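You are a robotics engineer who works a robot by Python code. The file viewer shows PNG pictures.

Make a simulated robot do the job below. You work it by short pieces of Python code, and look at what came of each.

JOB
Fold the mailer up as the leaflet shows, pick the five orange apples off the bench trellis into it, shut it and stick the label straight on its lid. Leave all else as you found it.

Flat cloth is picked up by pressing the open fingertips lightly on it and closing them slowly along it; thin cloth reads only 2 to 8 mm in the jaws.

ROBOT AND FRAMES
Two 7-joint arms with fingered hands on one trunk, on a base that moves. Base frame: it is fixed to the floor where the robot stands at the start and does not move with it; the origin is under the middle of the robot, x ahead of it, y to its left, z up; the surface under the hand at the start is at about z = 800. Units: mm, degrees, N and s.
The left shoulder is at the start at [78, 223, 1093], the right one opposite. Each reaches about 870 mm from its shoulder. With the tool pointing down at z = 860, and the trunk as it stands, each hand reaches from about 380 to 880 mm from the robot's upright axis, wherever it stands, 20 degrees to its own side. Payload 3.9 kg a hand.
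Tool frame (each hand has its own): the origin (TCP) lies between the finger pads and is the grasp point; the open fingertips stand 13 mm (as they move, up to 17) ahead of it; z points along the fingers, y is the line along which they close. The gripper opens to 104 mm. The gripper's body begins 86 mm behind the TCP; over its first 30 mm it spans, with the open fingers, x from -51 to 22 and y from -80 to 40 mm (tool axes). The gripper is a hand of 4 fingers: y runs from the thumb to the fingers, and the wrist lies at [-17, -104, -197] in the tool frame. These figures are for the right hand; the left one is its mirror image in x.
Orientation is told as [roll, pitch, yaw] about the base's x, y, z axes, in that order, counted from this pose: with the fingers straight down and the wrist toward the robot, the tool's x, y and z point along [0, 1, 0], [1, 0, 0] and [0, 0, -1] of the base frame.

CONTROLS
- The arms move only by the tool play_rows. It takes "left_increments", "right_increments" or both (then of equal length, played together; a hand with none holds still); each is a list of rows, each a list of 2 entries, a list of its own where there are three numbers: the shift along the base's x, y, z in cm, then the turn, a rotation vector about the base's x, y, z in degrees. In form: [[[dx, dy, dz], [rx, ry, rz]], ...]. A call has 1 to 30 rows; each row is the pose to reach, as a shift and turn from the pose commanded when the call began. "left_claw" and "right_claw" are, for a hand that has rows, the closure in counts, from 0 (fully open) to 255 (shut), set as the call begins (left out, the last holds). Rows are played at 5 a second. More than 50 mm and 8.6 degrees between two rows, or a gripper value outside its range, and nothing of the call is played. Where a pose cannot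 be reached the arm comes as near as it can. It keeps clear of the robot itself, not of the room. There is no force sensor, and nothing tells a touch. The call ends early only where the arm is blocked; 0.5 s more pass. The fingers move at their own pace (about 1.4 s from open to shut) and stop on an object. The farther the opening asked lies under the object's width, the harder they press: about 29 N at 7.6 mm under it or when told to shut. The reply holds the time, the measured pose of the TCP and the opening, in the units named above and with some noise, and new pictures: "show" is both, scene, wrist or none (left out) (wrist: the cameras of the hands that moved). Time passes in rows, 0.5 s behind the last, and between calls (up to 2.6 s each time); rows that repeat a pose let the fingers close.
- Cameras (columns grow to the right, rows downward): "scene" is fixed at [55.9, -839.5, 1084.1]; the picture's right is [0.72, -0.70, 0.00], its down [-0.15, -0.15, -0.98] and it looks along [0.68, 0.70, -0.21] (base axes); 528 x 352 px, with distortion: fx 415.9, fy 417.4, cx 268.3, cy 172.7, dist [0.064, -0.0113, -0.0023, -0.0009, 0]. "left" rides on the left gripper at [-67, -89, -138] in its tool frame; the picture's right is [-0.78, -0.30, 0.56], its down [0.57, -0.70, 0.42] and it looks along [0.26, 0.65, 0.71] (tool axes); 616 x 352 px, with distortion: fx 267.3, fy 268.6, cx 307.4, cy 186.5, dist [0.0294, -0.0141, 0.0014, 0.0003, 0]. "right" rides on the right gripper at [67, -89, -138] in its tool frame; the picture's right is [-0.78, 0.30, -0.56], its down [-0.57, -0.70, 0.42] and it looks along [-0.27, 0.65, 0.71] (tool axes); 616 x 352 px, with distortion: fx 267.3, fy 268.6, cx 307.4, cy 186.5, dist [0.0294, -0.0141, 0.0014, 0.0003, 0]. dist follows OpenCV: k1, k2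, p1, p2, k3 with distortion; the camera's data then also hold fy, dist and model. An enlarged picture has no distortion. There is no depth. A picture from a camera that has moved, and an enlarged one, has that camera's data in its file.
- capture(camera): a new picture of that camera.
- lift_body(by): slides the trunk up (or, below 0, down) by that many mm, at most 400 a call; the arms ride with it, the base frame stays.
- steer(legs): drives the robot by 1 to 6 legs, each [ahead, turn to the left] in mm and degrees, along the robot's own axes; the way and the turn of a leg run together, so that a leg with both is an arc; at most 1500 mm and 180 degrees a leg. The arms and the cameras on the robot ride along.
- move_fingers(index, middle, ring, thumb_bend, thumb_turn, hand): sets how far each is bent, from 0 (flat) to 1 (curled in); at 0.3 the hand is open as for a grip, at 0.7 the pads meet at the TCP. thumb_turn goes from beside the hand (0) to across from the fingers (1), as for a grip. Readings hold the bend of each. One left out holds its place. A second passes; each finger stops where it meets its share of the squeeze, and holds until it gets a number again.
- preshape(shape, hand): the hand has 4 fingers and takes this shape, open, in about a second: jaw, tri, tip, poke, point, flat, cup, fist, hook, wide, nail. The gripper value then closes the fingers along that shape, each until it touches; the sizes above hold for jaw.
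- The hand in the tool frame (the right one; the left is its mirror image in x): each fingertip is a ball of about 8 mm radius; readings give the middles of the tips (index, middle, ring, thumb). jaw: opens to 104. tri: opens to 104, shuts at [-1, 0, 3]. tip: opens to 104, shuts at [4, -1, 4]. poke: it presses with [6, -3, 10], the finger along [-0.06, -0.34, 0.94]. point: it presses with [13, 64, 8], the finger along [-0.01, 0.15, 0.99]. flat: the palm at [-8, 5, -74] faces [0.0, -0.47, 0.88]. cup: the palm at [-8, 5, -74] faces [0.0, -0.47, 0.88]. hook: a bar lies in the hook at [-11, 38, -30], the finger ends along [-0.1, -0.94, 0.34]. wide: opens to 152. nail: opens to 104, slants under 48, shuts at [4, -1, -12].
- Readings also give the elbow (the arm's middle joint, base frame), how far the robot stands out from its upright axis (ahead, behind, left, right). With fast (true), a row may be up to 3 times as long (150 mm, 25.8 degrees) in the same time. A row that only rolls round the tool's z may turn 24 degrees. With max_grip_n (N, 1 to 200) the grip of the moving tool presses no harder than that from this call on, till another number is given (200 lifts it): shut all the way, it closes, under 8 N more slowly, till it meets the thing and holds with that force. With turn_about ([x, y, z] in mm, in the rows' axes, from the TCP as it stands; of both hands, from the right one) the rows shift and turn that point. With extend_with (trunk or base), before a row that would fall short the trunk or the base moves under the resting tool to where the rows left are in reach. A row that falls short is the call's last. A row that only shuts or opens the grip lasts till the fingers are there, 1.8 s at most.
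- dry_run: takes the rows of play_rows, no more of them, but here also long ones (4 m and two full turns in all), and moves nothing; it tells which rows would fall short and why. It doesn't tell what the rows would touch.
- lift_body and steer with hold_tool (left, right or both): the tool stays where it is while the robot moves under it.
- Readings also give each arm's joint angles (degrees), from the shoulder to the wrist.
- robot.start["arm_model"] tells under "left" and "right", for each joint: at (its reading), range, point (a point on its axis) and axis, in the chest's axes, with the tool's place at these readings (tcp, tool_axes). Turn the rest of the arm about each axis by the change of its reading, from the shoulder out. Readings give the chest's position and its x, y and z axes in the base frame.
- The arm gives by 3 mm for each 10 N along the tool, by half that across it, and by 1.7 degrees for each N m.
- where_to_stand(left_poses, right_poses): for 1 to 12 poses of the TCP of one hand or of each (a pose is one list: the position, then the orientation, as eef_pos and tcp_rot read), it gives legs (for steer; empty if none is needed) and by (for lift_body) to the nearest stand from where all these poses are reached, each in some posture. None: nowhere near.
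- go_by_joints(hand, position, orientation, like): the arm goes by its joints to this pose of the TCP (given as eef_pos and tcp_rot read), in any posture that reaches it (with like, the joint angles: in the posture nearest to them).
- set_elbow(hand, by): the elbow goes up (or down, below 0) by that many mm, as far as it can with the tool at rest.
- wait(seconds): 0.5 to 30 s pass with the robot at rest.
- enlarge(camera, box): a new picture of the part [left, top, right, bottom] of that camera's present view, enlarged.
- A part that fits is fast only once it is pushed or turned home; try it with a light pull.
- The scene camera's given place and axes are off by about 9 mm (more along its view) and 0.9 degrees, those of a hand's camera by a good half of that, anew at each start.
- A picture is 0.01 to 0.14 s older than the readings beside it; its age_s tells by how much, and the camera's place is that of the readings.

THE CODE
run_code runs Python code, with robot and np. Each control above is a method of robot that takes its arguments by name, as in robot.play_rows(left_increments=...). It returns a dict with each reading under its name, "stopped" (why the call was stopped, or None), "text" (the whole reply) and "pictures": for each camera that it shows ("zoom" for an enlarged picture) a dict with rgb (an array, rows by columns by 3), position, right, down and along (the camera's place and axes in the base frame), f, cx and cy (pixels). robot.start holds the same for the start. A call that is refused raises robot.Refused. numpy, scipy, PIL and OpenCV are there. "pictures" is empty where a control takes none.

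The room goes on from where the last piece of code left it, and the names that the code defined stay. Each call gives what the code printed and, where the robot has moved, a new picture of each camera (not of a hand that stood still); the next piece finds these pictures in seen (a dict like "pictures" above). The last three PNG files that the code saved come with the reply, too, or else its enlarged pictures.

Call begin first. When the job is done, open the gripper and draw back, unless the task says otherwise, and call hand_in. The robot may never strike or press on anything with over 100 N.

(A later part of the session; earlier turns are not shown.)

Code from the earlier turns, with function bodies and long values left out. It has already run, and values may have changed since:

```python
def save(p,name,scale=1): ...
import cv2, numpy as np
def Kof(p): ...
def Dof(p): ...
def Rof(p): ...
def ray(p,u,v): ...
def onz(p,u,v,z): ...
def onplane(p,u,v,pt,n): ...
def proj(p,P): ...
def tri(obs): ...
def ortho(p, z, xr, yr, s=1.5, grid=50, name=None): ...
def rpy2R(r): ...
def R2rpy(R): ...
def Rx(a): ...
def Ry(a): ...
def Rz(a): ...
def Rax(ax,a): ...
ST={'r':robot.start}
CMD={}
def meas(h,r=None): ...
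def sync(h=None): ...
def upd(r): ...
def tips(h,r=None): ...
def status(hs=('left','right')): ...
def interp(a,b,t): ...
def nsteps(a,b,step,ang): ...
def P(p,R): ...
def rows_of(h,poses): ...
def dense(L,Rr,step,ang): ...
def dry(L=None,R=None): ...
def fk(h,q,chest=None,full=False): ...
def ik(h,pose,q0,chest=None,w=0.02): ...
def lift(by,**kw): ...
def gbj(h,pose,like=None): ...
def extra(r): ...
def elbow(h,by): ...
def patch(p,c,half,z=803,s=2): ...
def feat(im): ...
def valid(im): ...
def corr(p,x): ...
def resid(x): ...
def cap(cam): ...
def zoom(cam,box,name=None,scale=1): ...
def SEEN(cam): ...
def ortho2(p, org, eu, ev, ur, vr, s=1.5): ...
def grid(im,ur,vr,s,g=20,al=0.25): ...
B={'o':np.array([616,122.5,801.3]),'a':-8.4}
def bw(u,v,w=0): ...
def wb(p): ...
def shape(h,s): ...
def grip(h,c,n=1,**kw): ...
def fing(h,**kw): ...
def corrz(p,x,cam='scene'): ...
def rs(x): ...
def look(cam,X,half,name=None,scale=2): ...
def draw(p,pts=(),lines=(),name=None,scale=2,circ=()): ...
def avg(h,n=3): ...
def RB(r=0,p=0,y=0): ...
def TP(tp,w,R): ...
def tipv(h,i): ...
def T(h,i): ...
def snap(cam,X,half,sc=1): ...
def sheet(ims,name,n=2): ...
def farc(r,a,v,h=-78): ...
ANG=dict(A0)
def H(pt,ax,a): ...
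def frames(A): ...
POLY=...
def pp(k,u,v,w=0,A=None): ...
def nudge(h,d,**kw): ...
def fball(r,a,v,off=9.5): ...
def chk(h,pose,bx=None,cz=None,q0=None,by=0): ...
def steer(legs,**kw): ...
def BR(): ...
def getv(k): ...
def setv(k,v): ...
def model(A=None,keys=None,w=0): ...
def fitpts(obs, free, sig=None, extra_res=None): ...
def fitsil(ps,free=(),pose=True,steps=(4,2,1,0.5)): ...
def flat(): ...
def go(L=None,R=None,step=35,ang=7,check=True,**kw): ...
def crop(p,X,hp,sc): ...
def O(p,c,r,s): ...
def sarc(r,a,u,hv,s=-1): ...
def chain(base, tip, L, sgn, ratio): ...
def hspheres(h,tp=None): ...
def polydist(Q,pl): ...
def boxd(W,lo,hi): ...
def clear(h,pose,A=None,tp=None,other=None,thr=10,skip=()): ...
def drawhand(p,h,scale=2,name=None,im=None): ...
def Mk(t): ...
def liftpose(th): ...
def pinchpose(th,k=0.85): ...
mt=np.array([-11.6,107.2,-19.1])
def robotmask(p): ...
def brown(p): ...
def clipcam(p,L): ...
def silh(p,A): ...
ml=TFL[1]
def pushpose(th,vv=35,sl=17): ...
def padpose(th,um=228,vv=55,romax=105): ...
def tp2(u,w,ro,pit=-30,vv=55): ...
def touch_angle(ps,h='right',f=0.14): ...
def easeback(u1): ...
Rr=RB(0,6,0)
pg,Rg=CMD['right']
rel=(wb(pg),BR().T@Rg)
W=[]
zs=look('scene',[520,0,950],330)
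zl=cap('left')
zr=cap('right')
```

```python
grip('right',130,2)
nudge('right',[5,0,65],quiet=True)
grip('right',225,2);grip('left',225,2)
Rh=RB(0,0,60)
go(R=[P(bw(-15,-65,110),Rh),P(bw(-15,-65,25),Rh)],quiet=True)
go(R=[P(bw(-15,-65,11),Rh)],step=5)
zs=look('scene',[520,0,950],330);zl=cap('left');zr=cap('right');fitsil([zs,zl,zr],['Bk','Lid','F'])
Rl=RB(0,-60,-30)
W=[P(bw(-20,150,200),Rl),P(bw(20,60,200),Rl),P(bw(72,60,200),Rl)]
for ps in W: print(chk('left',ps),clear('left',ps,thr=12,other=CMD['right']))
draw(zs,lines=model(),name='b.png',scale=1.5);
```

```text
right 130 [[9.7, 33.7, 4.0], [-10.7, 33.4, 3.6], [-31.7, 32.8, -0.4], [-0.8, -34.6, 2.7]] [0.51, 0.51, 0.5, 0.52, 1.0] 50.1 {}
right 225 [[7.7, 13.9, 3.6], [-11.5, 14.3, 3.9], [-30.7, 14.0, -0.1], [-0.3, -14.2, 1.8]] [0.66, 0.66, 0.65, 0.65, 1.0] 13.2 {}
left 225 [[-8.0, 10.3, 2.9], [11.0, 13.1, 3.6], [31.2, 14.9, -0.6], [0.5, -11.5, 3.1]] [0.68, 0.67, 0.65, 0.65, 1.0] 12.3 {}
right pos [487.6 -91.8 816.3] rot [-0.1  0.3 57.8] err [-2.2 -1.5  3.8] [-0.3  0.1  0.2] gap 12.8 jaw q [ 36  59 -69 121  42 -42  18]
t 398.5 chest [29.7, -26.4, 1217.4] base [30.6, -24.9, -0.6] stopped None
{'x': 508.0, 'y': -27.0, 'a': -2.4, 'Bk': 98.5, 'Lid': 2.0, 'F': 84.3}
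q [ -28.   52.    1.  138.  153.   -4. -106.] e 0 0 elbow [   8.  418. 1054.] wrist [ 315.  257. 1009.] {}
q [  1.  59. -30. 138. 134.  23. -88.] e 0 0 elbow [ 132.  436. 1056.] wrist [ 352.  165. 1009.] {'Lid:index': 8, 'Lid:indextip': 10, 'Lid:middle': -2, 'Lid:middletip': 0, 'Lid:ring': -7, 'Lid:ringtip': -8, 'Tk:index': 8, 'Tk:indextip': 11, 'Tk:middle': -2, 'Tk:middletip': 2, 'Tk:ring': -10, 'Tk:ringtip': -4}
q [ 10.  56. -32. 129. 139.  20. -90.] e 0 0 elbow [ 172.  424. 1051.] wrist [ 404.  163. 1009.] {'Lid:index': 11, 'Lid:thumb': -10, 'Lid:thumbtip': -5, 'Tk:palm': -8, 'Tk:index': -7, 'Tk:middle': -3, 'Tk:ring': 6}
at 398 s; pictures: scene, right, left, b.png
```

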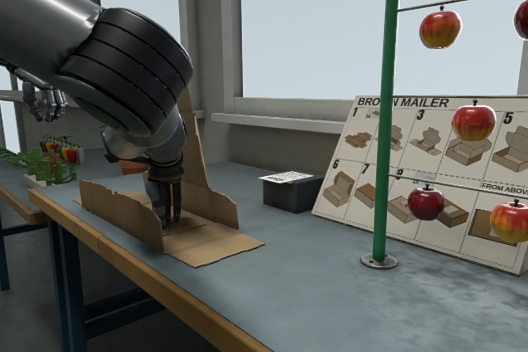

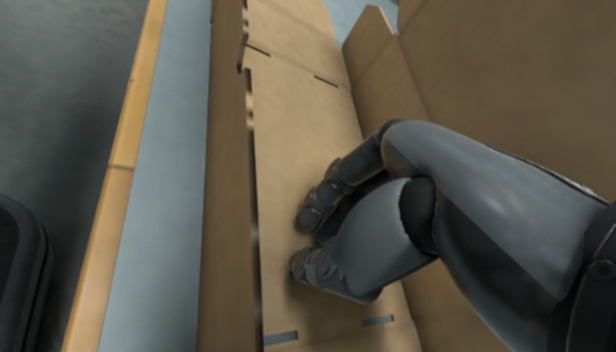

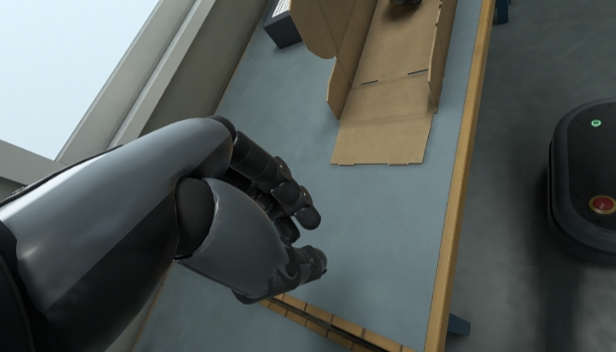

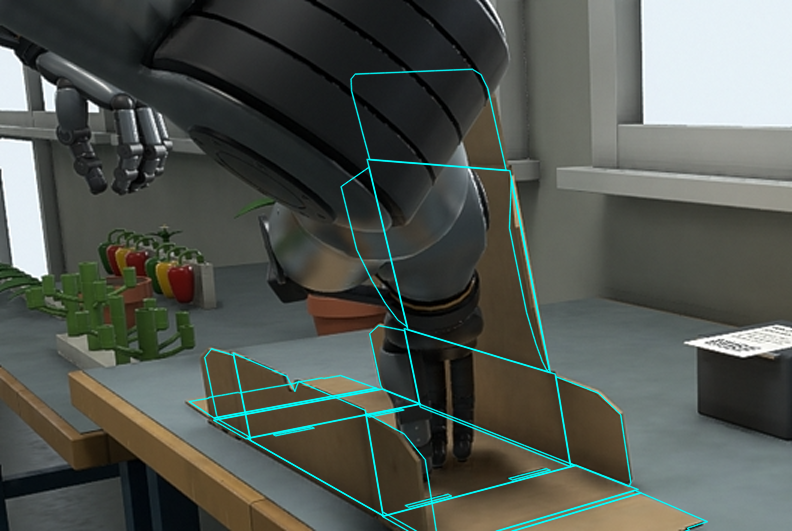

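```python
def mind(h,ps,A,keys,tp=None,names=None):
    C,r,nm=hspheres(h,tp);Q=(C@ps[1].T+ps[0]-B['o'])@BR();F=frames(A)
    d=np.min([polydist((Q-F[k][:3,3])@F[k][:3,:3],POLY[k])-r for k in keys],0)
    if names: d=np.where([any(n.startswith(x) for x in names) for n in nm],d,1e3)
    return d.min(),nm[int(d.argmin())]
def touch(h,ps,d,A,keys,tp=None,maxd=200,names=None):
    d=BR()@(np.array(d,float)/np.linalg.norm(d));s=0
    while s<maxd:
        m,n=mind(h,(ps[0]+d*s,ps[1]),A,keys,tp,names)
        if m<0.3: break
        s+=m
    return (ps[0]+d*s,ps[1]),n
def withA(**k):
    A=dict(ANG);A.update(k);return A
def obs3(free=(),pose=True,X=None,half=330,names=None,**k):
    global zs,zl,zr
    zs=look('scene',bw(0,0,110) if X is None else X,half);zl=cap('left');zr=cap('right')
    if free or pose: fitsil([zs,zl,zr],list(free),pose=pose,**k)
def show(*which,scale=1.5):
    for w,n in zip(which,'abc'): draw({'s':zs,'l':zl,'r':zr}[w],lines=model(),name=n+'.png',scale=scale)
Rl=RB(0,-30,-35)
p0=P(bw(-30,70,175),Rl)
p1,n=touch('left',p0,[1,0,0],withA(Bk=86,Lid=-5),['Lid','Tk','DL']);print(wb(p1[0]),n)
go(L=[P(bw(-40,220,190),Rl),p0],quiet=True);go(L=[p1],step=8,quiet=True)
ANG.update(Bk=86,Lid=-5);obs3(['Bk','Lid'],pose=False)
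go(L=[p0,P(bw(-30,230,190),RB(0,-10,-60))],step=20,quiet=True)
ANG.update(Bk=92,Lid=0);obs3(['Bk','Lid','F']);show('s','l')
```

```text
[ 58.  70. 175.] ring
Traceback (most recent call last):
  File "code96", line 25, in <module>
    go(L=[P(bw(-40,220,190),Rl),p0],quiet=True);go(L=[p1],step=8,quiet=True)
    ~~^^^^^^^^^^^^^^^^^^^^^^^^^^^^^^^^^^^^^^^^^
  File "code42", line 10, in go
    raise RuntimeError('DRY: '+' | '.join(l[:330] for l in t.split('\n') if 'fall short' in l))
RuntimeError: DRY: left hand would fall short: row 9, 10, 11, 12 (row 9: joint 4, 5 at its end (1 is at the shoulder); short by 28.0 mm and 0.0 degrees; another posture of the arm reaches the last pose; with extend_with the robot looks for a place from which the rows are in reach)
at 398 s; pictures: scene
```

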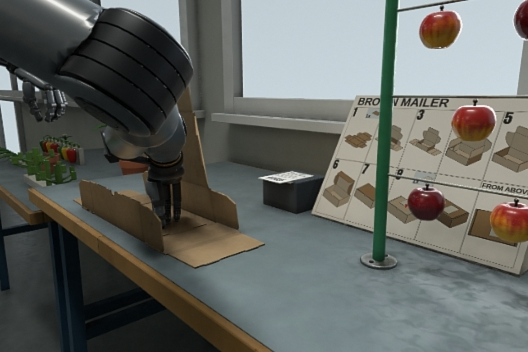

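```python
Rl=RB(0,-15,-55)
p0=P(bw(-15,75,165),Rl);pre=P(bw(-20,260,190),Rl)
p1,n=touch('left',p0,[1,0,0],withA(Bk=86,Lid=-5),['Lid','Tk','DL']);print(wb(p1[0]),n,clear('left',p0,thr=15,other=CMD['right']))
q=ik('left',pre,[15,55,-20,120,80,-60,-10])[0];print(q)
gbj('left',pre,q)
go(L=[p0],quiet=True);go(L=[p1],step=8,quiet=True)
ANG.update(Bk=86,Lid=-5);obs3(['Bk','Lid'],pose=False)
go(L=[p0,pre],step=20,quiet=True)
ANG.update(Bk=92,Lid=0);obs3(['Bk','Lid','F']);show('s','l')
```

```text
[ 49.6  75.  165. ] ring {'Lid:ring': 2, 'Tk:palm': 7, 'Tk:ring': 7}
[ -7.9  55.2  12.8 129.   90.6 -68.3 -31.6]
left pos [501.3 233.2 992.3] rot [ -0.2 -15.1 -57.3] err [ 2.4 -0.4  0.8] [-0.2  0.1  0. ] gap 11.7 jaw q [ -8  56  13 129  91 -68 -32]
t 401.9 chest [30.6, -25.3, 1218.5] base [30.6, -24.9, -0.6] stopped None
{'Bk': 86.0, 'Lid': -5.0}
{'x': 507.5, 'y': -25.0, 'a': -2.2, 'Bk': 86.8, 'Lid': 0.0, 'F': 84.3}
at 409 s; pictures: scene, left, a.png, b.png
```

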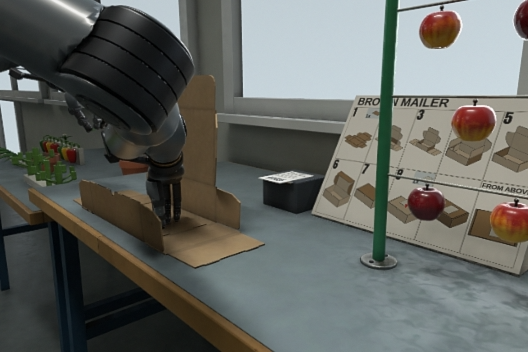

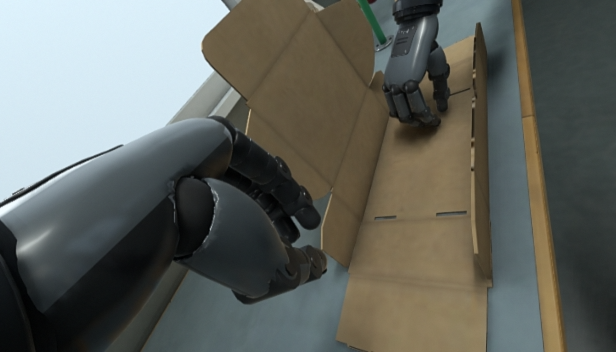

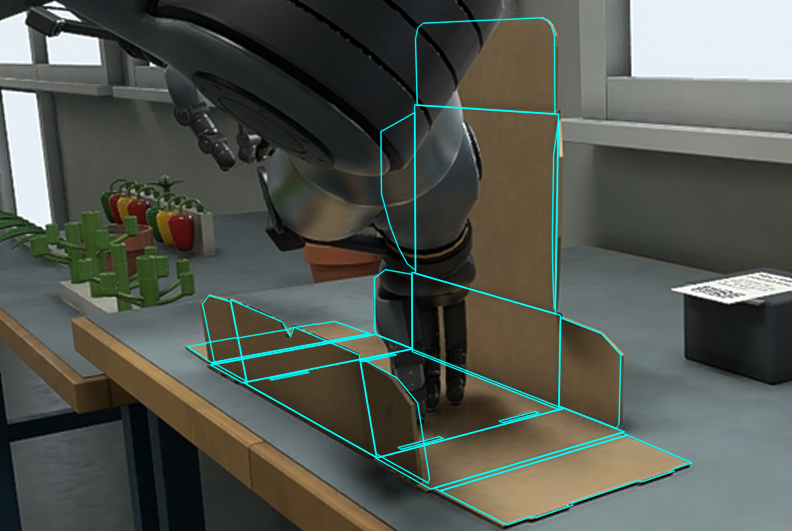

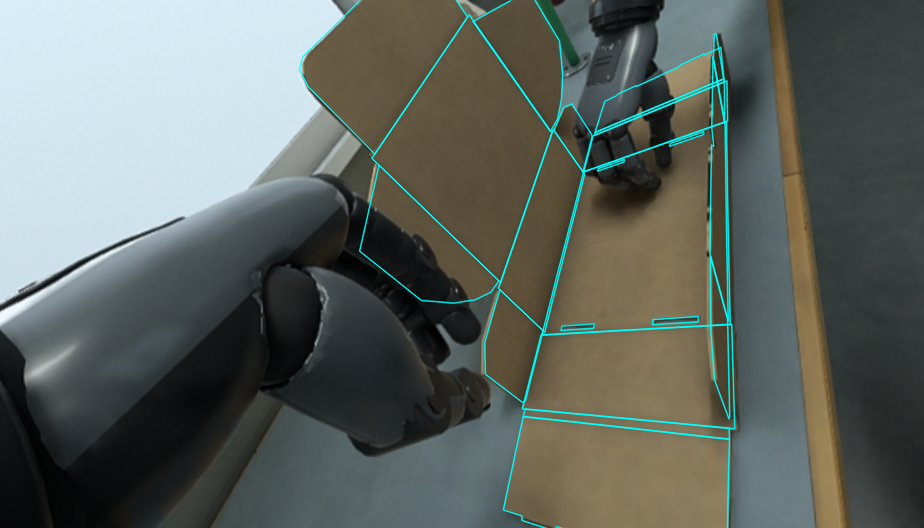

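```python
shape('left','point');upd(robot.wait(seconds=2));print(ST['r']['left_fingertips'])
PTL=np.array(ST['r']['left_fingertips'])
def earpose(h,key,a,yaw,pit,r=62,w=14,tp=None):
    tp=np.array(ST['r'][h+'_fingertips']) if tp is None else tp
    s=1 if h=='left' else -1;A=withA(**{key:a});sg=1 if key[1]=='B' else -1
    X=pp(key,sg*(81+w),s*(122+r),-3-8.5,A);X[2]=w
    return TP(tp[0],bw(*X),RB(0,pit,-s*yaw)),A
def others(h,ps,A,key,other=None,tp=None):
    c=clear(h,ps,A,thr=30,other=other,tp=tp)
    c={k:v for k,v in c.items() if not k.endswith('indextip') or k.split(':')[0] not in (key,'floor','table','SL','SR','TL','TR','IL','IR')}
    return c
for a in [-10,20,50,80,100,120,138]:
    best=[]
    for yaw in range(30,121,10):
        for pit in (-5,-15,-25,-35):
            ps,A=earpose('left','EBL',a,yaw,pit);c=others('left',ps,A,'EBL',CMD['right'])
            c={k:(v+8 if k=='EBL:index' else v) for k,v in c.items()}
            best.append((min(list(c.values())+[30]),yaw,pit))
    best.sort(reverse=True);print(a,best[:8])
```

```text
left point [[-13.6, 67.1, -1.5], [11.0, -7.0, -53.7], [30.3, -11.2, -54.9], [-21.4, 32.9, -27.1]] [0.26, 0.98, 0.96, 0.94, 0.83] 0.0
[[-13.0, 62.3, -0.2], [10.7, -7.4, -56.0], [30.2, -10.3, -62.0], [-19.4, 30.0, -26.4]]
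-10 [(8, 120, -25), (7, 110, -25), (6, 120, -15), (6, 110, -15), (5, 120, -5), (5, 110, -5), (5, 100, -25), (4, 100, -5)]
20 [(10, 120, -25), (10, 110, -25), (9, 100, -25), (8, 120, -15), (8, 90, -25), (7, 110, -15), (7, 100, -15), (7, 90, -15)]
50 [(9, 120, -15), (9, 120, -25), (9, 110, -15), (9, 110, -25), (9, 100, -25), (9, 90, -25), (9, 80, -25), (9, 70, -25)]
80 [(9, 120, -15), (9, 120, -25), (9, 110, -15), (9, 110, -25), (9, 100, -15), (9, 100, -25), (9, 90, -15), (9, 90, -25)]
100 [(10, 80, -15), (10, 70, -15), (9, 120, -25), (9, 110, -25), (9, 100, -15), (9, 100, -25), (9, 90, -15), (9, 90, -25)]
120 [(10, 80, -15), (10, 70, -15), (10, 60, -15), (10, 50, -15), (10, 40, -15), (9, 100, -25), (9, 90, -25), (9, 80, -25)]
138 [(10, 70, -15), (10, 60, -15), (10, 50, -15), (10, 40, -15), (9, 80, -25), (9, 70, -25), (9, 60, -25), (9, 50, -25)]
at 413 s; pictures: scene, left
```

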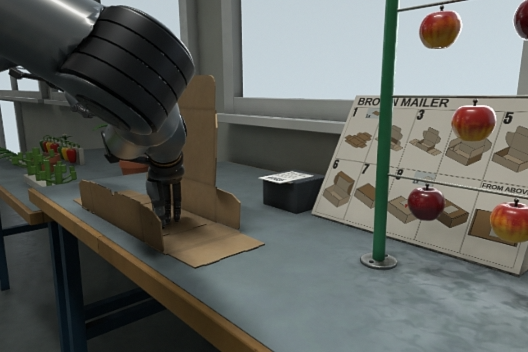

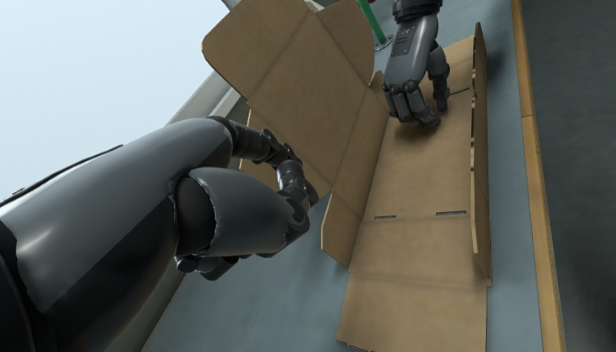

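```python
import inspect
print(B,ANG)
status()
ps=cap('scene'); pl=cap('left'); pr=cap('right')
from PIL import Image
Image.fromarray(ps['rgb']).resize((1056,704),Image.LANCZOS).save('a.png')
Image.fromarray(pl['rgb']).resize((1232,704),Image.LANCZOS).save('b.png')
Image.fromarray(pr['rgb']).resize((1232,704),Image.LANCZOS).save('c.png')
```

```text
{'o': array([507.5, -25. , 801.5]), 'a': -2.25, 'p': 0.0, 'r': 0.0} {'F': 84.29090049118889, 'Bk': 86.75, 'Lid': 0.0, 'Tk': 1.5, 'DL': 0, 'DR': 37.75, 'EFL': 0, 'EFR': 0, 'EBL': 0, 'EBR': 0, 'SL': 0, 'SR': 0, 'TL': 0, 'TR': 0, 'IL': 0, 'IR': 0}
left pos [497.4 233.8 990.6] rot [ -0.1 -15.1 -57.3] err [-1.5  0.2 -0.9] [-0.1  0.   0.1] gap 0.0 point q [ -9  56  13 129  92 -67 -32]
right pos [487.6 -91.5 815.5] rot [-0.1  0.1 57.8] err [-2.2 -1.2  3. ] [-0.1 -0.   0.2] gap 13.2 jaw q [ 36  59 -70 121  42 -41  18]
t 412.8 chest [30.2, -26.0, 1217.4] base [30.6, -24.9, -0.6] stopped None
at 413 s; pictures: a.png, b.png, c.png
```

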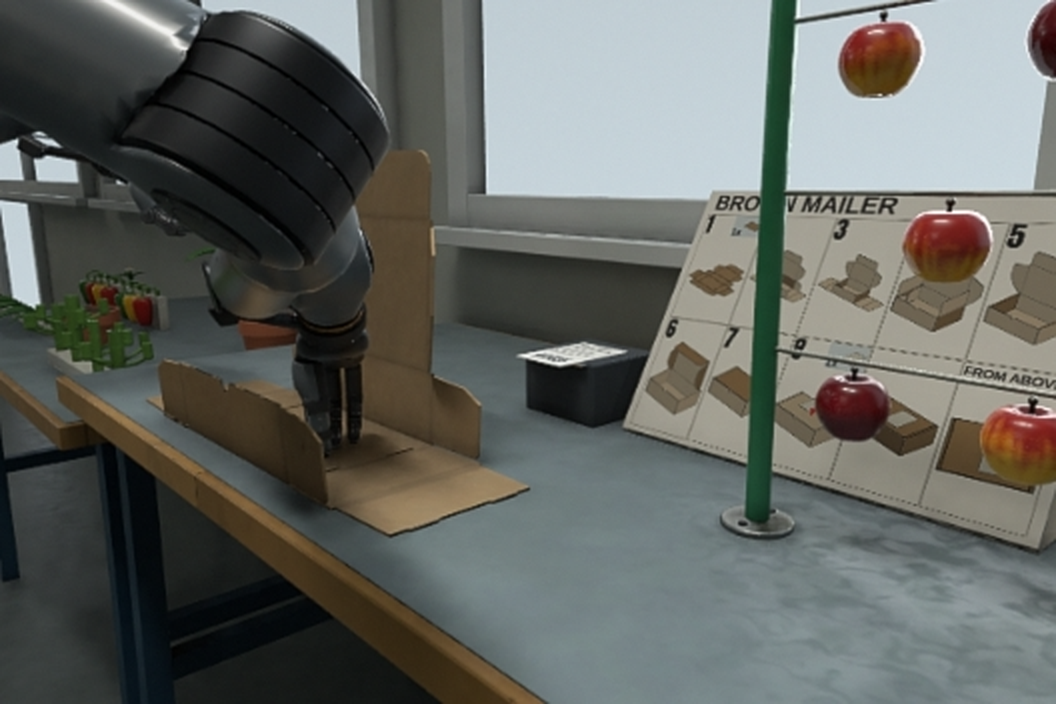

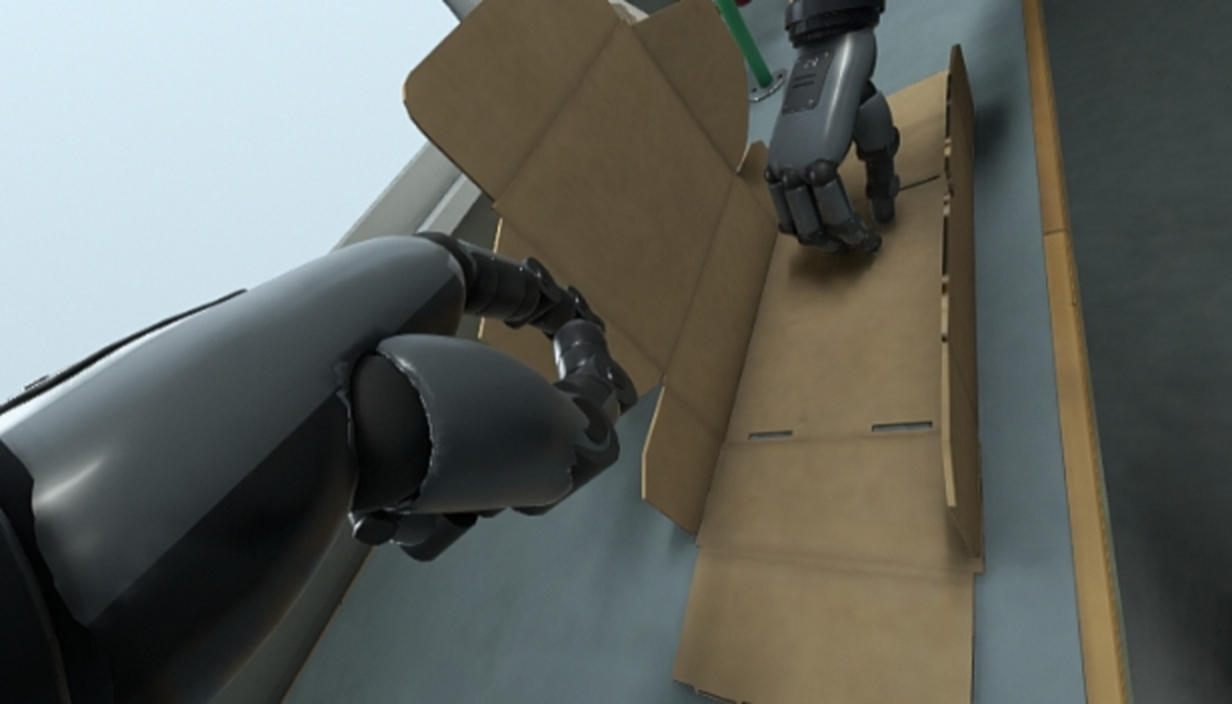

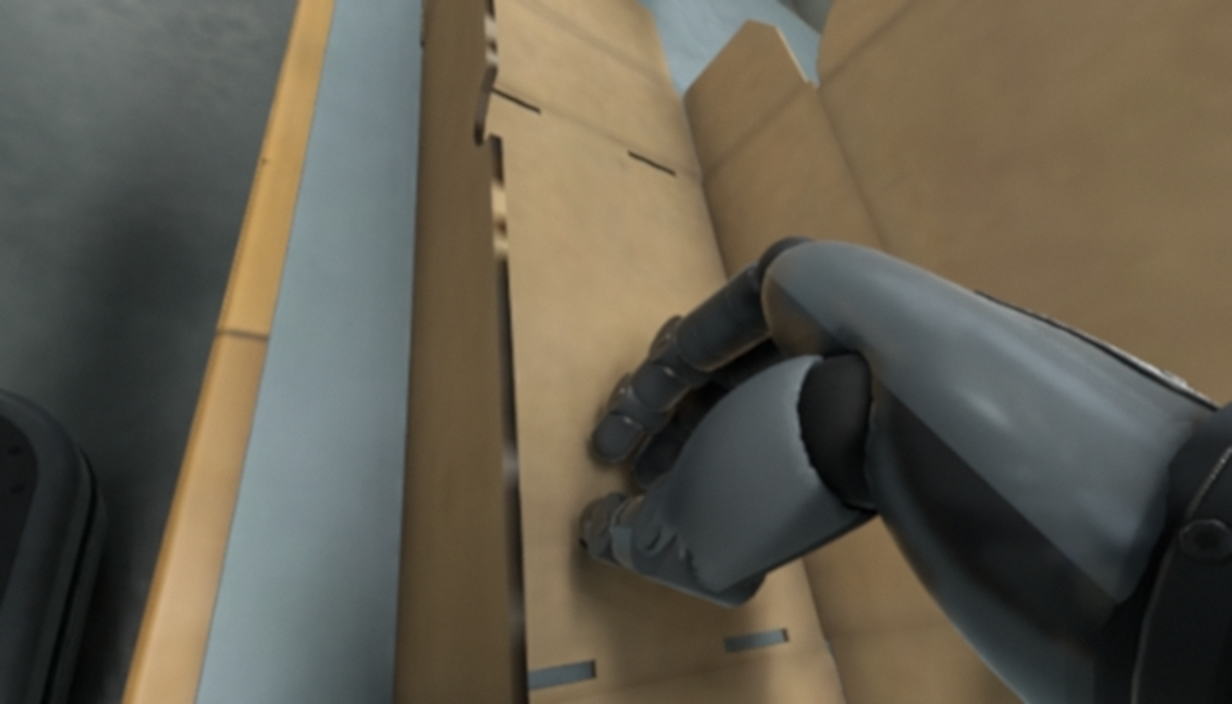

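```python
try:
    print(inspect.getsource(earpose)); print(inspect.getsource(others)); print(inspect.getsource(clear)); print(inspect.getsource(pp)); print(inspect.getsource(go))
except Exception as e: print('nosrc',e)
import dis
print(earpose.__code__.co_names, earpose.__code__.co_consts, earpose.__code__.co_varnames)
for a,yaw,pit in [(-10,108,-25),(20,105,-25),(50,90,-25),(100,80,-15),(135,65,-15)]:
    ps=earpose('left','EBL',a,yaw,pit)
    pos,R=ps[0],ps[1]
    tip=pos+R@np.array([-13,62.3,-0.2])
    print(a,np.round(wb(pos)),R2rpy(R).round(0),'tip',np.round(wb(tip),1),others('left',ps,withA(EBL=a),'EBL'))
print(tips('left'))
```

```text
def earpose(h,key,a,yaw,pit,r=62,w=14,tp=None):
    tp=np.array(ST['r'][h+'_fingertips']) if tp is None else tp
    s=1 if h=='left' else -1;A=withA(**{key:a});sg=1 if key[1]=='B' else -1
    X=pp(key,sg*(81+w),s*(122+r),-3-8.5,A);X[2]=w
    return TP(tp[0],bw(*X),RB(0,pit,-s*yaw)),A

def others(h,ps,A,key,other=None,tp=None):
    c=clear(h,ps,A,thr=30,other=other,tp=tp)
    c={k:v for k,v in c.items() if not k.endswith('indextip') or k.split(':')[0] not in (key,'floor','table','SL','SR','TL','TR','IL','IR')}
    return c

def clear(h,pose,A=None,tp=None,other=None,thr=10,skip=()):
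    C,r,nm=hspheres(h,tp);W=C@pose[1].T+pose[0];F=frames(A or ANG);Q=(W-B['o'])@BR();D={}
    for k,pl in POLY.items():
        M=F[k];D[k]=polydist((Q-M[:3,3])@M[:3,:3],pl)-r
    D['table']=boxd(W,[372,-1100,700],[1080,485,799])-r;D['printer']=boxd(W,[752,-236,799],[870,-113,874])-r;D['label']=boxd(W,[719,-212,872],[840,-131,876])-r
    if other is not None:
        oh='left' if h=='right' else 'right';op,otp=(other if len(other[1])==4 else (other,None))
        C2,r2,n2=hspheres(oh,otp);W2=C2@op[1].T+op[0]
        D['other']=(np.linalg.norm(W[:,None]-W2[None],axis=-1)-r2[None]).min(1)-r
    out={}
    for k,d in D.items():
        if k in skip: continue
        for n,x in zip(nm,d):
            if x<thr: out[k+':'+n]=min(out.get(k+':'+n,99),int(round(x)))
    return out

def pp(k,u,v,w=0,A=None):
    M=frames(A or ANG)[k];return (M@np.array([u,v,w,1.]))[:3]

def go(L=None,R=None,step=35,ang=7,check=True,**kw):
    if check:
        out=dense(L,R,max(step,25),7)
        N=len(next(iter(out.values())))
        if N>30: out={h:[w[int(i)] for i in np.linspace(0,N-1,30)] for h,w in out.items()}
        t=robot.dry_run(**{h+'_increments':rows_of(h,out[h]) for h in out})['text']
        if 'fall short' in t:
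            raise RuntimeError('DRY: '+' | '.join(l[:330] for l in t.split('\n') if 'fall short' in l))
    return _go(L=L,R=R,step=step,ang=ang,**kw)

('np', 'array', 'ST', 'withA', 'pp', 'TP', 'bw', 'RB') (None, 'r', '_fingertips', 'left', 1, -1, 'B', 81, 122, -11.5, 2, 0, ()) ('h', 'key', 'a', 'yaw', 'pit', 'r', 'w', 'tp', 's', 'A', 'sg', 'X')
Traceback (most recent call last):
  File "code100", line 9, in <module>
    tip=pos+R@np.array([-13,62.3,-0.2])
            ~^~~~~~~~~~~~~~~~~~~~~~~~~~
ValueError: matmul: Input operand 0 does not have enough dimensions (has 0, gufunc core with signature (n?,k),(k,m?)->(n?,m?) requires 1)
at 413 s; pictures: none, as the robot has not moved
```

```python
print({k:np.array(v).round(0).tolist() for k,v in POLY.items()})
```

```text
{'floor': [[-81, 126], [81, 126], [81, -126], [-81, -126]], 'F': [[-81, 122], [-159, 122], [-159, 11], [-149, 0], [-159, -11], [-159, -122], [-81, -122]], 'Bk': [[81, 122], [159, 122], [159, -122], [81, -122]], 'Lid': [[159, 115], [318, 115], [318, -115], [159, -115]], 'Tk': [[318, 110], [378, 110], [388, 105], [392, 95], [392, -95], [388, -105], [378, -110], [318, -110]], 'EBL': [[84, 122], [84, 197], [88, 200], [142, 200], [154, 176], [157, 122]], 'EFL': [[-84, 122], [-84, 197], [-88, 200], [-142, 200], [-154, 176], [-157, 122]], 'DL': [[162, 115], [166, 131], [180, 149], [200, 166], [229, 183], [290, 183], [311, 115]], 'SL': [[-82, 126], [-82, 204], [82, 204], [82, 126]], 'TL': [[-79, 204], [-79, 211], [79, 211], [79, 204]], 'IL': [[-79, 211], [-76, 287], [-58, 287], [-57, 290], [-29, 290], [-28, 287], [28, 287], [29, 290], [57, 290], [58, 287], [76, 287], [79, 211]], 'EBR': [[84, -122], [84, -197], [88, -200], [142, -200], [154, -176], [157, -122]], 'EFR': [[-84, -122], [-84, -197], [-88, -200],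 [-142, -200], [-154, -176], [-157, -122]], 'DR': [[162, -115], [166, -131], [180, -149], [200, -166], [229, -183], [290, -183], [311, -115]], 'SR': [[-82, -126], [-82, -204], [82, -204], [82, -126]], 'TR': [[-79, -204], [-79, -211], [79, -211], [79, -204]], 'IR': [[-79, -211], [-76, -287], [-58, -287], [-57, -290], [-29, -290], [-28, -287], [28, -287], [29, -290], [57, -290], [58, -287], [76, -287], [79, -211]]}
at 413 s; pictures: none, as the robot has not moved
```

```python
def yp(a):
    return np.interp(a,[-20,20,50,100,120,140],[108,105,90,80,70,62]),np.interp(a,[-20,50,100,140],[-25,-25,-17,-15])
path=[]
for a in [-18,-10,0,10,20,30,40,50,60,70,80,90,100,110,120,128,135]:
    y,p_=yp(a); ps,A=earpose('left','EBL',a,y,p_)
    path.append(ps)
    tip=ps[0]+ps[1]@np.array(ST['r']['left_fingertips'][0])
    c=others('left',ps,A,'EBL',other=CMD['right'])
    print(a,wb(ps[0]).round(),'tip',wb(tip).round(1),{k:v for k,v in c.items() if v<14})
up=(path[0][0]+[0,0,110],path[0][1])
print(clear('left',up,thr=30))
for f in np.linspace(0,1,6):
    print(f,clear('left',interp(CMD['left'],up,f),thr=25))
for f in np.linspace(0,1,6):
    print(f,clear('left',interp(up,path[0],f),thr=15))
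print(chk('left',path[0]));print(chk('left',path[-1]))
```

```text
-18 [140. 228. -13.] tip [110.4 177.9  14. ] {'EBL:index': -3, 'table:middle': 11, 'table:ring': 13, 'table:thumb': 11}
-10 [132. 231. -13.] tip [102.4 181.3  14. ] {'EBL:index': -2, 'table:middle': 11, 'table:ring': 13, 'table:thumb': 11}
0 [120. 234. -13.] tip [ 91.8 184.   14. ] {'EBL:index': -1, 'table:middle': 11, 'table:ring': 13, 'table:thumb': 11}
10 [109. 236. -13.] tip [ 80.9 184.8  14. ] {'EBL:index': 0, 'table:middle': 11, 'table:ring': 13, 'table:thumb': 11}
20 [ 97. 235. -13.] tip [ 70.  183.7  14. ] {'EBL:index': 1, 'IL:thumb': 9, 'IL:thumbtip': 12, 'table:middle': 11, 'table:ring': 13, 'table:thumb': 11}
30 [ 82. 234. -13.] tip [ 59.5 180.7  14. ] {'EBL:index': 2, 'IL:thumb': 9, 'IL:thumbtip': 12, 'table:middle': 11, 'table:ring': 13, 'table:thumb': 11}
40 [ 68. 231. -13.] tip [ 49.7 175.9  14. ] {'EBL:index': 2, 'IL:middle': 9, 'IL:thumb': 9, 'IL:thumbtip': 12, 'table:middle': 11, 'table:ring': 13, 'table:thumb': 11}
50 [ 54. 226. -13.] tip [ 40.8 169.5  14. ] {'EBL:index': 3, 'IL:middle': 9, 'IL:ring': 12, 'IL:thumb': 9, 'IL:thumbtip': 12, 'table:middle': 11, 'table:ring': 13, 'table:thumb': 11}
60 [ 44. 219. -11.] tip [ 33.2 161.7  14. ] {'EBL:index': 3, 'IL:middle': 11, 'IL:ring': 13, 'IL:thumb': 10, 'table:middle': 13, 'table:thumb': 13}
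70 [ 36. 211.  -9.] tip [ 27.  152.6  14. ] {'EBL:index': 3, 'TL:thumb': 12, 'IL:middle': 13, 'IL:thumb': 12}
80 [ 29. 202.  -8.] tip [ 22.6 142.6  14. ] {'EBL:index': 3}
90 [ 25. 192.  -6.] tip [ 19.9 132.   14. ] {'EBL:index': 3}
100 [ 22. 182.  -4.] tip [ 19.1 121.1  14. ] {'EBL:index': 2}
110 [ 17. 171.  -4.] tip [ 20.2 110.2  14. ] {'EBL:index': 2}
120 [ 15. 160.  -3.] tip [23.2 99.7 14. ] {'EBL:index': 2}
128 [ 15. 152.  -3.] tip [26.9 91.7 14. ] {'EBL:index': 2}
135 [ 16. 145.  -3.] tip [31.  85.2 14. ] {'EBL:index': 2}
{'DL:index': 12, 'DL:indextip': 13}
0.0 {}
0.2 {}
0.4 {}
0.6000000000000001 {'DL:index': 12, 'DL:indextip': 13}
0.8 {'DL:index': -9, 'DL:indextip': -8}
1.0 {'DL:index': 12, 'DL:indextip': 13}
0.0 {'DL:index': 12, 'DL:indextip': 13}
0.2 {}
0.4 {}
0.6000000000000001 {}
0.8 {}
1.0 {'table:indextip': 8, 'table:middle': 11, 'table:ring': 13, 'table:thumb': 11, 'table:thumbtip': 15}
q [  56.   25.  -17.   21.   91. -100. -116.] e 38 6 elbow [ 373.  262. 1103.] wrist [681. 346. 952.]
q [  3.  38. -19. 109.  73. -57. -48.] e 0 0 elbow [146. 365. 985.] wrist [483. 265. 961.]
at 413 s; pictures: none, as the robot has not moved
```

```python
for yaw,pit in [(108,-25),(100,-25),(92,-25),(85,-25),(100,-15),(90,-15),(80,-20),(70,-25)]:
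    ps,A=earpose('left','EBL',-8,yaw,pit,r=66)
    c=others('left',ps,A,'EBL',other=CMD['right'])
    print(yaw,pit,{k:v for k,v in c.items() if v<10})
    for bx,cz in [(None,None),(30,1140),(90,1218),(90,1150)]:
        print('    ',bx,cz,chk('left',ps,bx,cz,by=-25))
print(ST['r']['trunk travel left (down, up)'])
for bx,cz in [(30,1140),(90,1218),(90,1150)]: print(chk('right',CMD['right'],bx,cz,by=-25))
```

```text
108 -25 {'EBL:index': -1}
     None None q [  55.   26.  -17.   21.   91. -101. -117.] e 35 5 elbow [ 371.  266. 1102.] wrist [677. 355. 950.]
     30 1140 q [  60.   28.  -14.   21.   90. -108. -111.] e 16 2 elbow [ 383.  269. 1053.] wrist [702. 361. 934.]
     90 1218 q [  52.   26.  -15.   21.   90. -105. -118.] e 3 0 elbow [ 423.  272. 1090.] wrist [721. 365. 925.]
     90 1150 q [  40.   31.   -8.   52.   94. -110.  -98.] e 0 0 elbow [382. 314. 988.] wrist [724. 366. 923.]
100 -25 {'EBL:index': -2}
     None None q [  53.   27.  -13.   21.   90.  -98. -114.] e 21 3 elbow [ 366.  274. 1097.] wrist [666. 371. 939.]
     30 1140 q [  58.   28.   -9.   22.   89. -105. -107.] e 1 0 elbow [ 377.  279. 1045.] wrist [693. 379. 924.]
     90 1218 q [  37.   29.   -8.   47.   92. -101. -103.] e 0 0 elbow [ 368.  310. 1038.] wrist [694. 379. 923.]
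     90 1150 q [  32.   34.   -6.   64.   97. -103.  -90.] e 0 0 elbow [347. 336. 967.] wrist [694. 379. 923.]
92 -25 {'EBL:index': -4}
     None None q [  52.   27.   -9.   21.   90.  -95. -111.] e 5 1 elbow [ 361.  280. 1091.] wrist [655. 386. 927.]
     30 1140 q [ 41.  32.  -5.  51.  94. -99. -91.] e 0 0 elbow [322. 319. 982.] wrist [663. 388. 923.]
     90 1218 q [ 27.  32.  -6.  61.  95. -94. -95.] e 0 0 elbow [ 327.  331. 1015.] wrist [663. 388. 923.]
     90 1150 q [ 25.  36.  -4.  74.  99. -96. -84.] e 0 0 elbow [313. 353. 953.] wrist [663. 388. 923.]
85 -25 {'EBL:index': -6}
     None None q [ 38.  29.  -5.  44.  91. -91. -98.] e 0 0 elbow [ 312.  308. 1041.] wrist [634. 392. 923.]
     30 1140 q [ 32.  34.  -4.  64.  96. -92. -83.] e 0 0 elbow [287. 338. 959.] wrist [634. 392. 923.]
     90 1218 q [ 20.  33.  -5.  70.  96. -88. -89.] e 0 0 elbow [ 294.  345. 1002.] wrist [634. 392. 923.]
     90 1150 q [ 18.  38.  -3.  82. 100. -89. -79.] e 0 0 elbow [283. 365. 944.] wrist [634. 392. 923.]
100 -15 {'EBL:index': -3}
     None None q [  56.   27.  -21.   21.   90.  -95. -111.] e 4 1 elbow [ 374.  267. 1108.] wrist [684. 356. 965.]
     30 1140 q [  47.   32.  -12.   50.   89. -102.  -93.] e 0 0 elbow [ 342.  310. 1004.] wrist [690. 358. 962.]
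     90 1218 q [ 31.  34. -14.  63.  90. -96. -94.] e 0 0 elbow [ 344.  333. 1030.] wrist [690. 358. 962.]
     90 1150 q [ 30.  38. -11.  75.  94. -99. -84.] e 0 0 elbow [337. 353. 972.] wrist [690. 358. 962.]
90 -15 {'EBL:index': -5}
     None None q [ 39.  31. -12.  50.  87. -90. -93.] e 0 0 elbow [ 316.  313. 1048.] wrist [654. 367. 962.]
     30 1140 q [ 36.  36. -10.  66.  91. -94. -81.] e 0 0 elbow [302. 340. 976.] wrist [654. 367. 962.]
     90 1218 q [ 23.  37. -12.  75.  91. -88. -85.] e 0 0 elbow [ 305.  354. 1016.] wrist [654. 367. 962.]
     90 1150 q [ 23.  41.  -9.  85.  95. -91. -76.] e 0 0 elbow [301. 373. 961.] wrist [654. 367. 962.]
80 -20 {'EBL:index': -7}
     None None q [ 29.  32.  -8.  61.  91. -83. -86.] e 0 0 elbow [ 275.  331. 1021.] wrist [615. 383. 943.]
     30 1140 q [ 27.  38.  -6.  75.  94. -86. -74.] e 0 0 elbow [263. 356. 953.] wrist [615. 383. 943.]
     90 1218 q [ 15.  37.  -7.  81.  94. -81. -81.] e 0 0 elbow [ 268.  361. 1001.] wrist [615. 383. 943.]
     90 1150 q [ 14.  41.  -4.  91.  97. -83. -71.] e 0 0 elbow [262. 381. 947.] wrist [615. 383. 943.]
70 -25 {'EBL:index': -9, 'IL:thumb': 9}
     None None q [ 19.  32.  -4.  71.  94. -75. -81.] e 0 0 elbow [231. 340. 998.] wrist [573. 389. 923.]
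     30 1140 q [ 18.  38.  -3.  84.  96. -76. -69.] e 0 0 elbow [221. 365. 932.] wrist [573. 389. 923.]
     90 1218 q [  7.  35.  -3.  87.  95. -72. -78.] e 0 0 elbow [227. 362. 987.] wrist [573. 389. 923.]
     90 1150 q [  5.  40.  -1.  98.  97. -73. -68.] e 0 0 elbow [220. 382. 933.] wrist [573. 389. 923.]
[-671.0, 269.0]
q [ 41.  65. -65. 130.  51. -47.  20.] e 0 0 elbow [ 260. -481. 1057.] wrist [ 448. -188. 1009.]
q [ 27.  62. -70. 130.  31. -42.  24.] e 0 0 elbow [ 278. -483. 1089.] wrist [ 448. -188. 1009.]
q [ 33.  68. -66. 139.  39. -47.  26.] e 0 0 elbow [ 288. -496. 1059.] wrist [ 448. -188. 1009.]
at 413 s; pictures: none, as the robot has not moved
```

```python
hold=CMD['right'];lft=CMD['left']
steer([[50,0]],hold_tool='both')
lift(-40,hold_tool='both')
print(wb(CMD['right'][0]),wb(hold[0]))
print(chk('left',earpose('left','EBL',-12,100,-25)[0]))
```

```text
{}
left pos [498.2 233.2 991.4] rot [ -0.2 -15.1 -57.4] err [0. 0. 0.] [0. 0. 0.] gap 0.0 point q [-20  53  21 138  92 -68 -33]
right pos [488.  -91.5 815.8] rot [-0.2  0.  57.8] err [0. 0. 0.] [0. 0. 0.] gap 11.8 jaw q [ 29  62 -70 129  33 -43  23]
t 414.6 chest [80.9, -26.7, 1216.7] base [81.0, -25.1, -0.7] stopped None
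left pos [498.9 233.5 990.8] rot [ -0.3 -15.1 -57.4] err [0. 0. 0.] [0. 0. 0.] gap 0.0 point q [-18  55  26 139  96 -72 -28]
right pos [488.6 -91.6 816.3] rot [-0.1  0.  57.7] err [0. 0. 0.] [0. 0. 0.] gap 11.9 jaw q [ 32  65 -67 134  37 -46  24]
t 415.8 chest [80.7, -27.1, 1179.2] base [80.9, -25.1, -0.7] stopped None
[-16.3 -67.3  14.8] [-15.1 -66.   11. ]
q [  37.   30.   -5.   52.   91. -104.  -97.] e 0 0 elbow [ 360.  310. 1001.] wrist [698. 374. 923.]
at 416 s; pictures: scene
```

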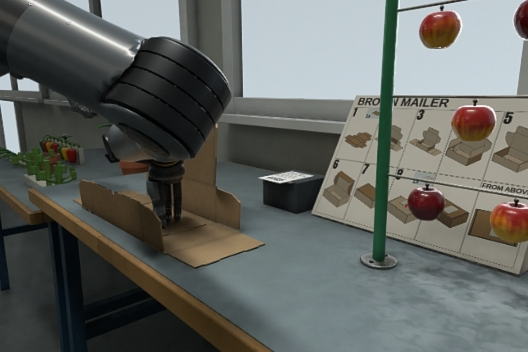

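```python
nudge('right',[0,0,9]); sync('right'); print(wb(CMD['right'][0]))
go(R=P(bw(-15,-65,11),RB(0,0,60)))
def yp(a):
    return np.interp(a,[-20,20,50,100,120,140],[100,100,90,80,70,62]),np.interp(a,[-20,50,100,140],[-25,-25,-17,-15])
st,A=earpose('left','EBL',-22,100,-25,r=64)
far=(st[0]+BR()@np.array([0,50,0]),st[1])
up=(far[0]+[0,0,110],far[1])
mid=P(bw(60,300,150),RB(0,-20,-80))
for a_,b_ in [(CMD['left'],mid),(mid,up),(up,far),(far,st)]:
    print([min(list(clear('left',interp(a_,b_,f),thr=40).values())+[40]) for f in np.linspace(0,1,8)])
print(chk('left',far),chk('left',up))
far=(far[0]+[0,0,10],far[1])
go(L=[mid,up,far])
obs3(pose=False);show('l','r')
```

```text
right pos [488.2 -91.9 825. ] rot [-0.1  0.  57.7] err [-0.4 -0.3 -0.3] [0. 0. 0.] gap 11.9 jaw q [ 32  66 -67 136  38 -46  24]
t 416.4 chest [80.7, -27.1, 1179.2] base [80.9, -25.1, -0.7] stopped None
[-16.7 -67.6  23.5]
right pos [490.2 -88.5 817.7] rot [-0.1 -0.1 57.7] err [0.2 0.9 5.2] [ 0.  -0.1 -0.1] gap 12.1 jaw q [ 32  64 -68 134  37 -46  24]
t 417.0 chest [80.8, -25.8, 1178.7] base [80.9, -25.1, -0.7] stopped None
[40, 40, 40, 40, 40, 40, 40, 40]
[40, 40, 40, 40, 40, 40, 40, 40]
[40, 40, 40, 35, 32, 32, 24, 8]
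[8, 8, 8, 8, 8, 8, 8, 8]
q [  50.   31.   -5.   27.   87. -107. -111.] e 0 0 elbow [ 404.  301. 1054.] wrist [710. 420. 923.] q [  40.   37.    1.   59.   97. -112.  -86.] e 0 0 elbow [ 366.  341. 1031.] wrist [ 710.  420. 1033.]
left pos [652.2 253.5 797.3] rot [   0.3  -25.  -102.3] err [-3.8  3.3 -1.7] [-0.1 -0.3  0.1] gap 0.0 point q [  46   35  -14   36   99 -105 -107]
t 420.2 chest [81.0, -26.1, 1178.5] base [80.9, -25.1, -0.7] stopped None
at 420 s; pictures: scene, left, a.png, b.png
```

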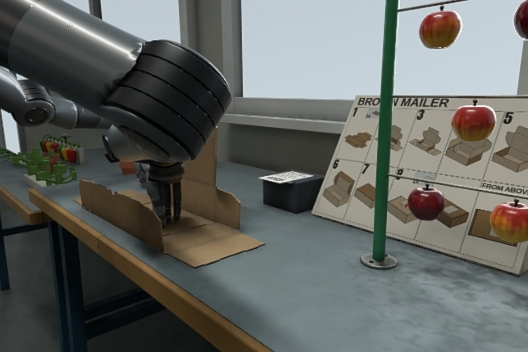

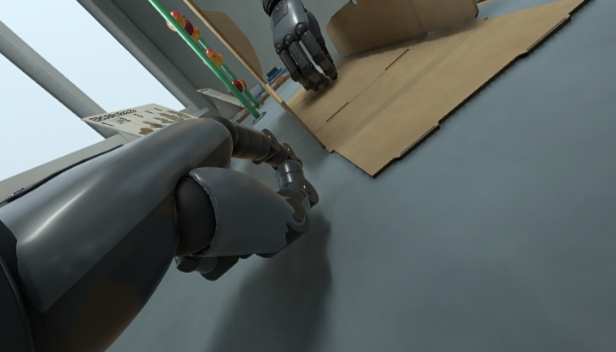

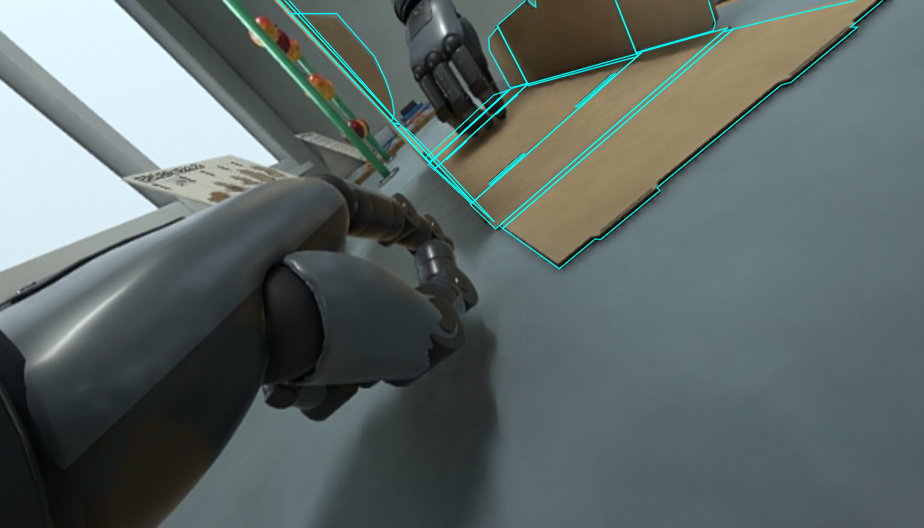

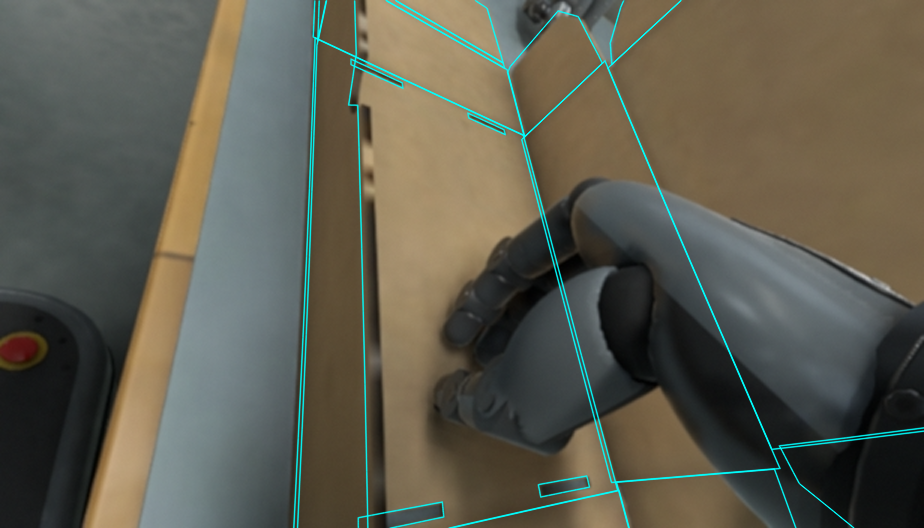

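```python
def earpath(h,key,angs,r=62,w=14,f=None):
    f=f or yp
    return [earpose(h,key,a,*f(a),r=r,w=w)[0] for a in angs]
go(L=[st]+earpath('left','EBL',[-10,0,15,30,45,60,75,90,100],r=63,w=15),step=15)
ANG['EBL']=100
obs3(pose=False);show('l','r')
```

```text
left pos [533.9 157.  799.3] rot [  0.  -17.3 -82.1] err [-1.4  1.2  1.2] [-0.3 -0.   0.1] gap 0.0 point q [  0  44 -10 112  92 -72 -64]
t 424.4 chest [80.7, -27.1, 1177.7] base [80.9, -25.1, -0.7] stopped None
at 424 s; pictures: scene, left, a.png, b.png
```

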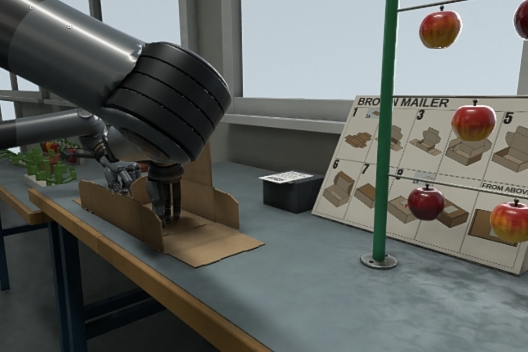

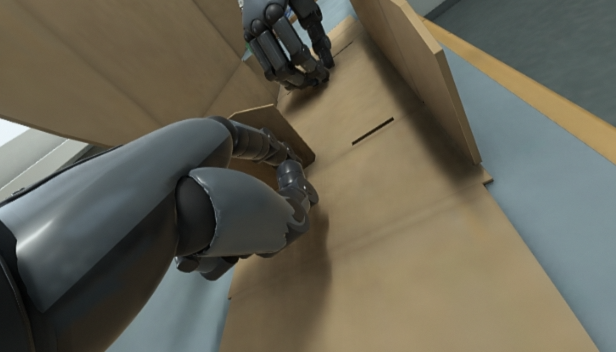

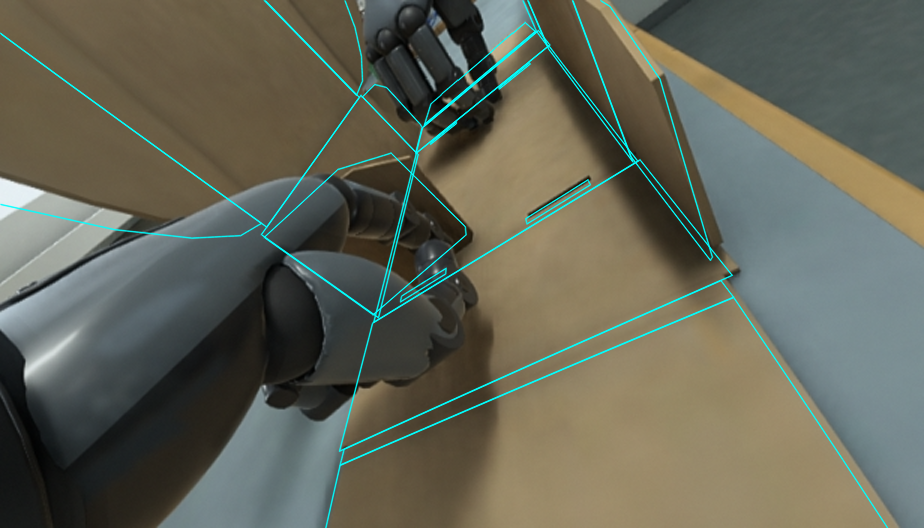

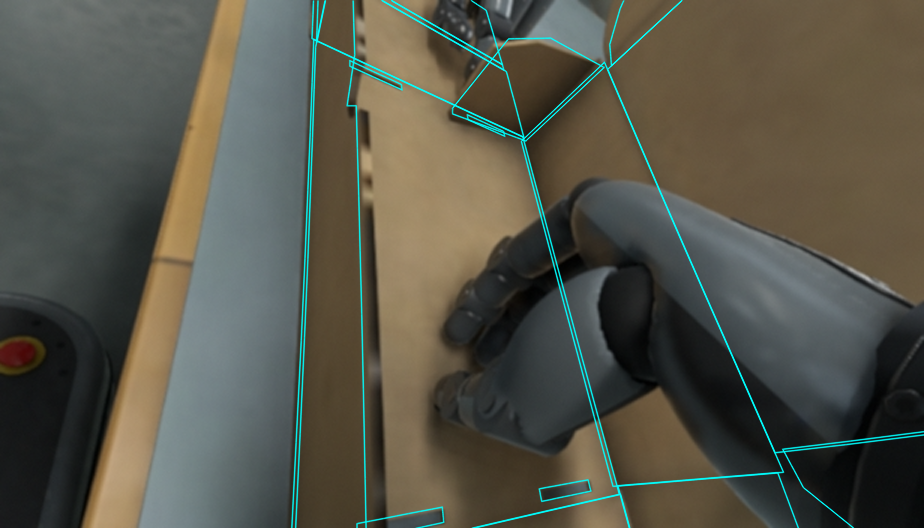

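```python
go(L=earpath('left','EBL',[110,120,127,133],r=63,w=15),step=10)
ANG['EBL']=133
z1=look('right',bw(40,100,40),110);i1=draw(z1,lines=model(keys=['EBL','Bk','floor']),scale=1)
go(L=earpath('left','EBL',[120,105,90,75,60],r=63,w=15),step=15)
ANG['EBL']=88
z2=look('right',bw(40,100,40),110);i2=draw(z2,lines=model(keys=['EBL','Bk','floor']),scale=1)
sheet([i1,i2],'c.png')
obs3(pose=False);show('l','r')
```

```text
left pos [529.8 120.  799.2] rot [  0.2 -15.3 -67. ] err [ 1.3 -0.5 -0.6] [ 0.1 -0.2  0.1] gap 95.8 point q [ -6  42 -14 123  72 -59 -43]
t 426.8 chest [80.8, -27.0, 1177.7] base [80.9, -25.1, -0.7] stopped None
left pos [558.5 193.8 789.5] rot [  0.4 -23.4 -90.2] err [-1.   1.  -2.1] [-0.  -0.4  0.2] gap 95.8 point q [  8  43  -8  94 103 -82 -80]
t 429.0 chest [81.0, -27.0, 1177.7] base [80.9, -25.1, -0.7] stopped None
at 429 s; pictures: scene, left, c.png, a.png, b.png
```

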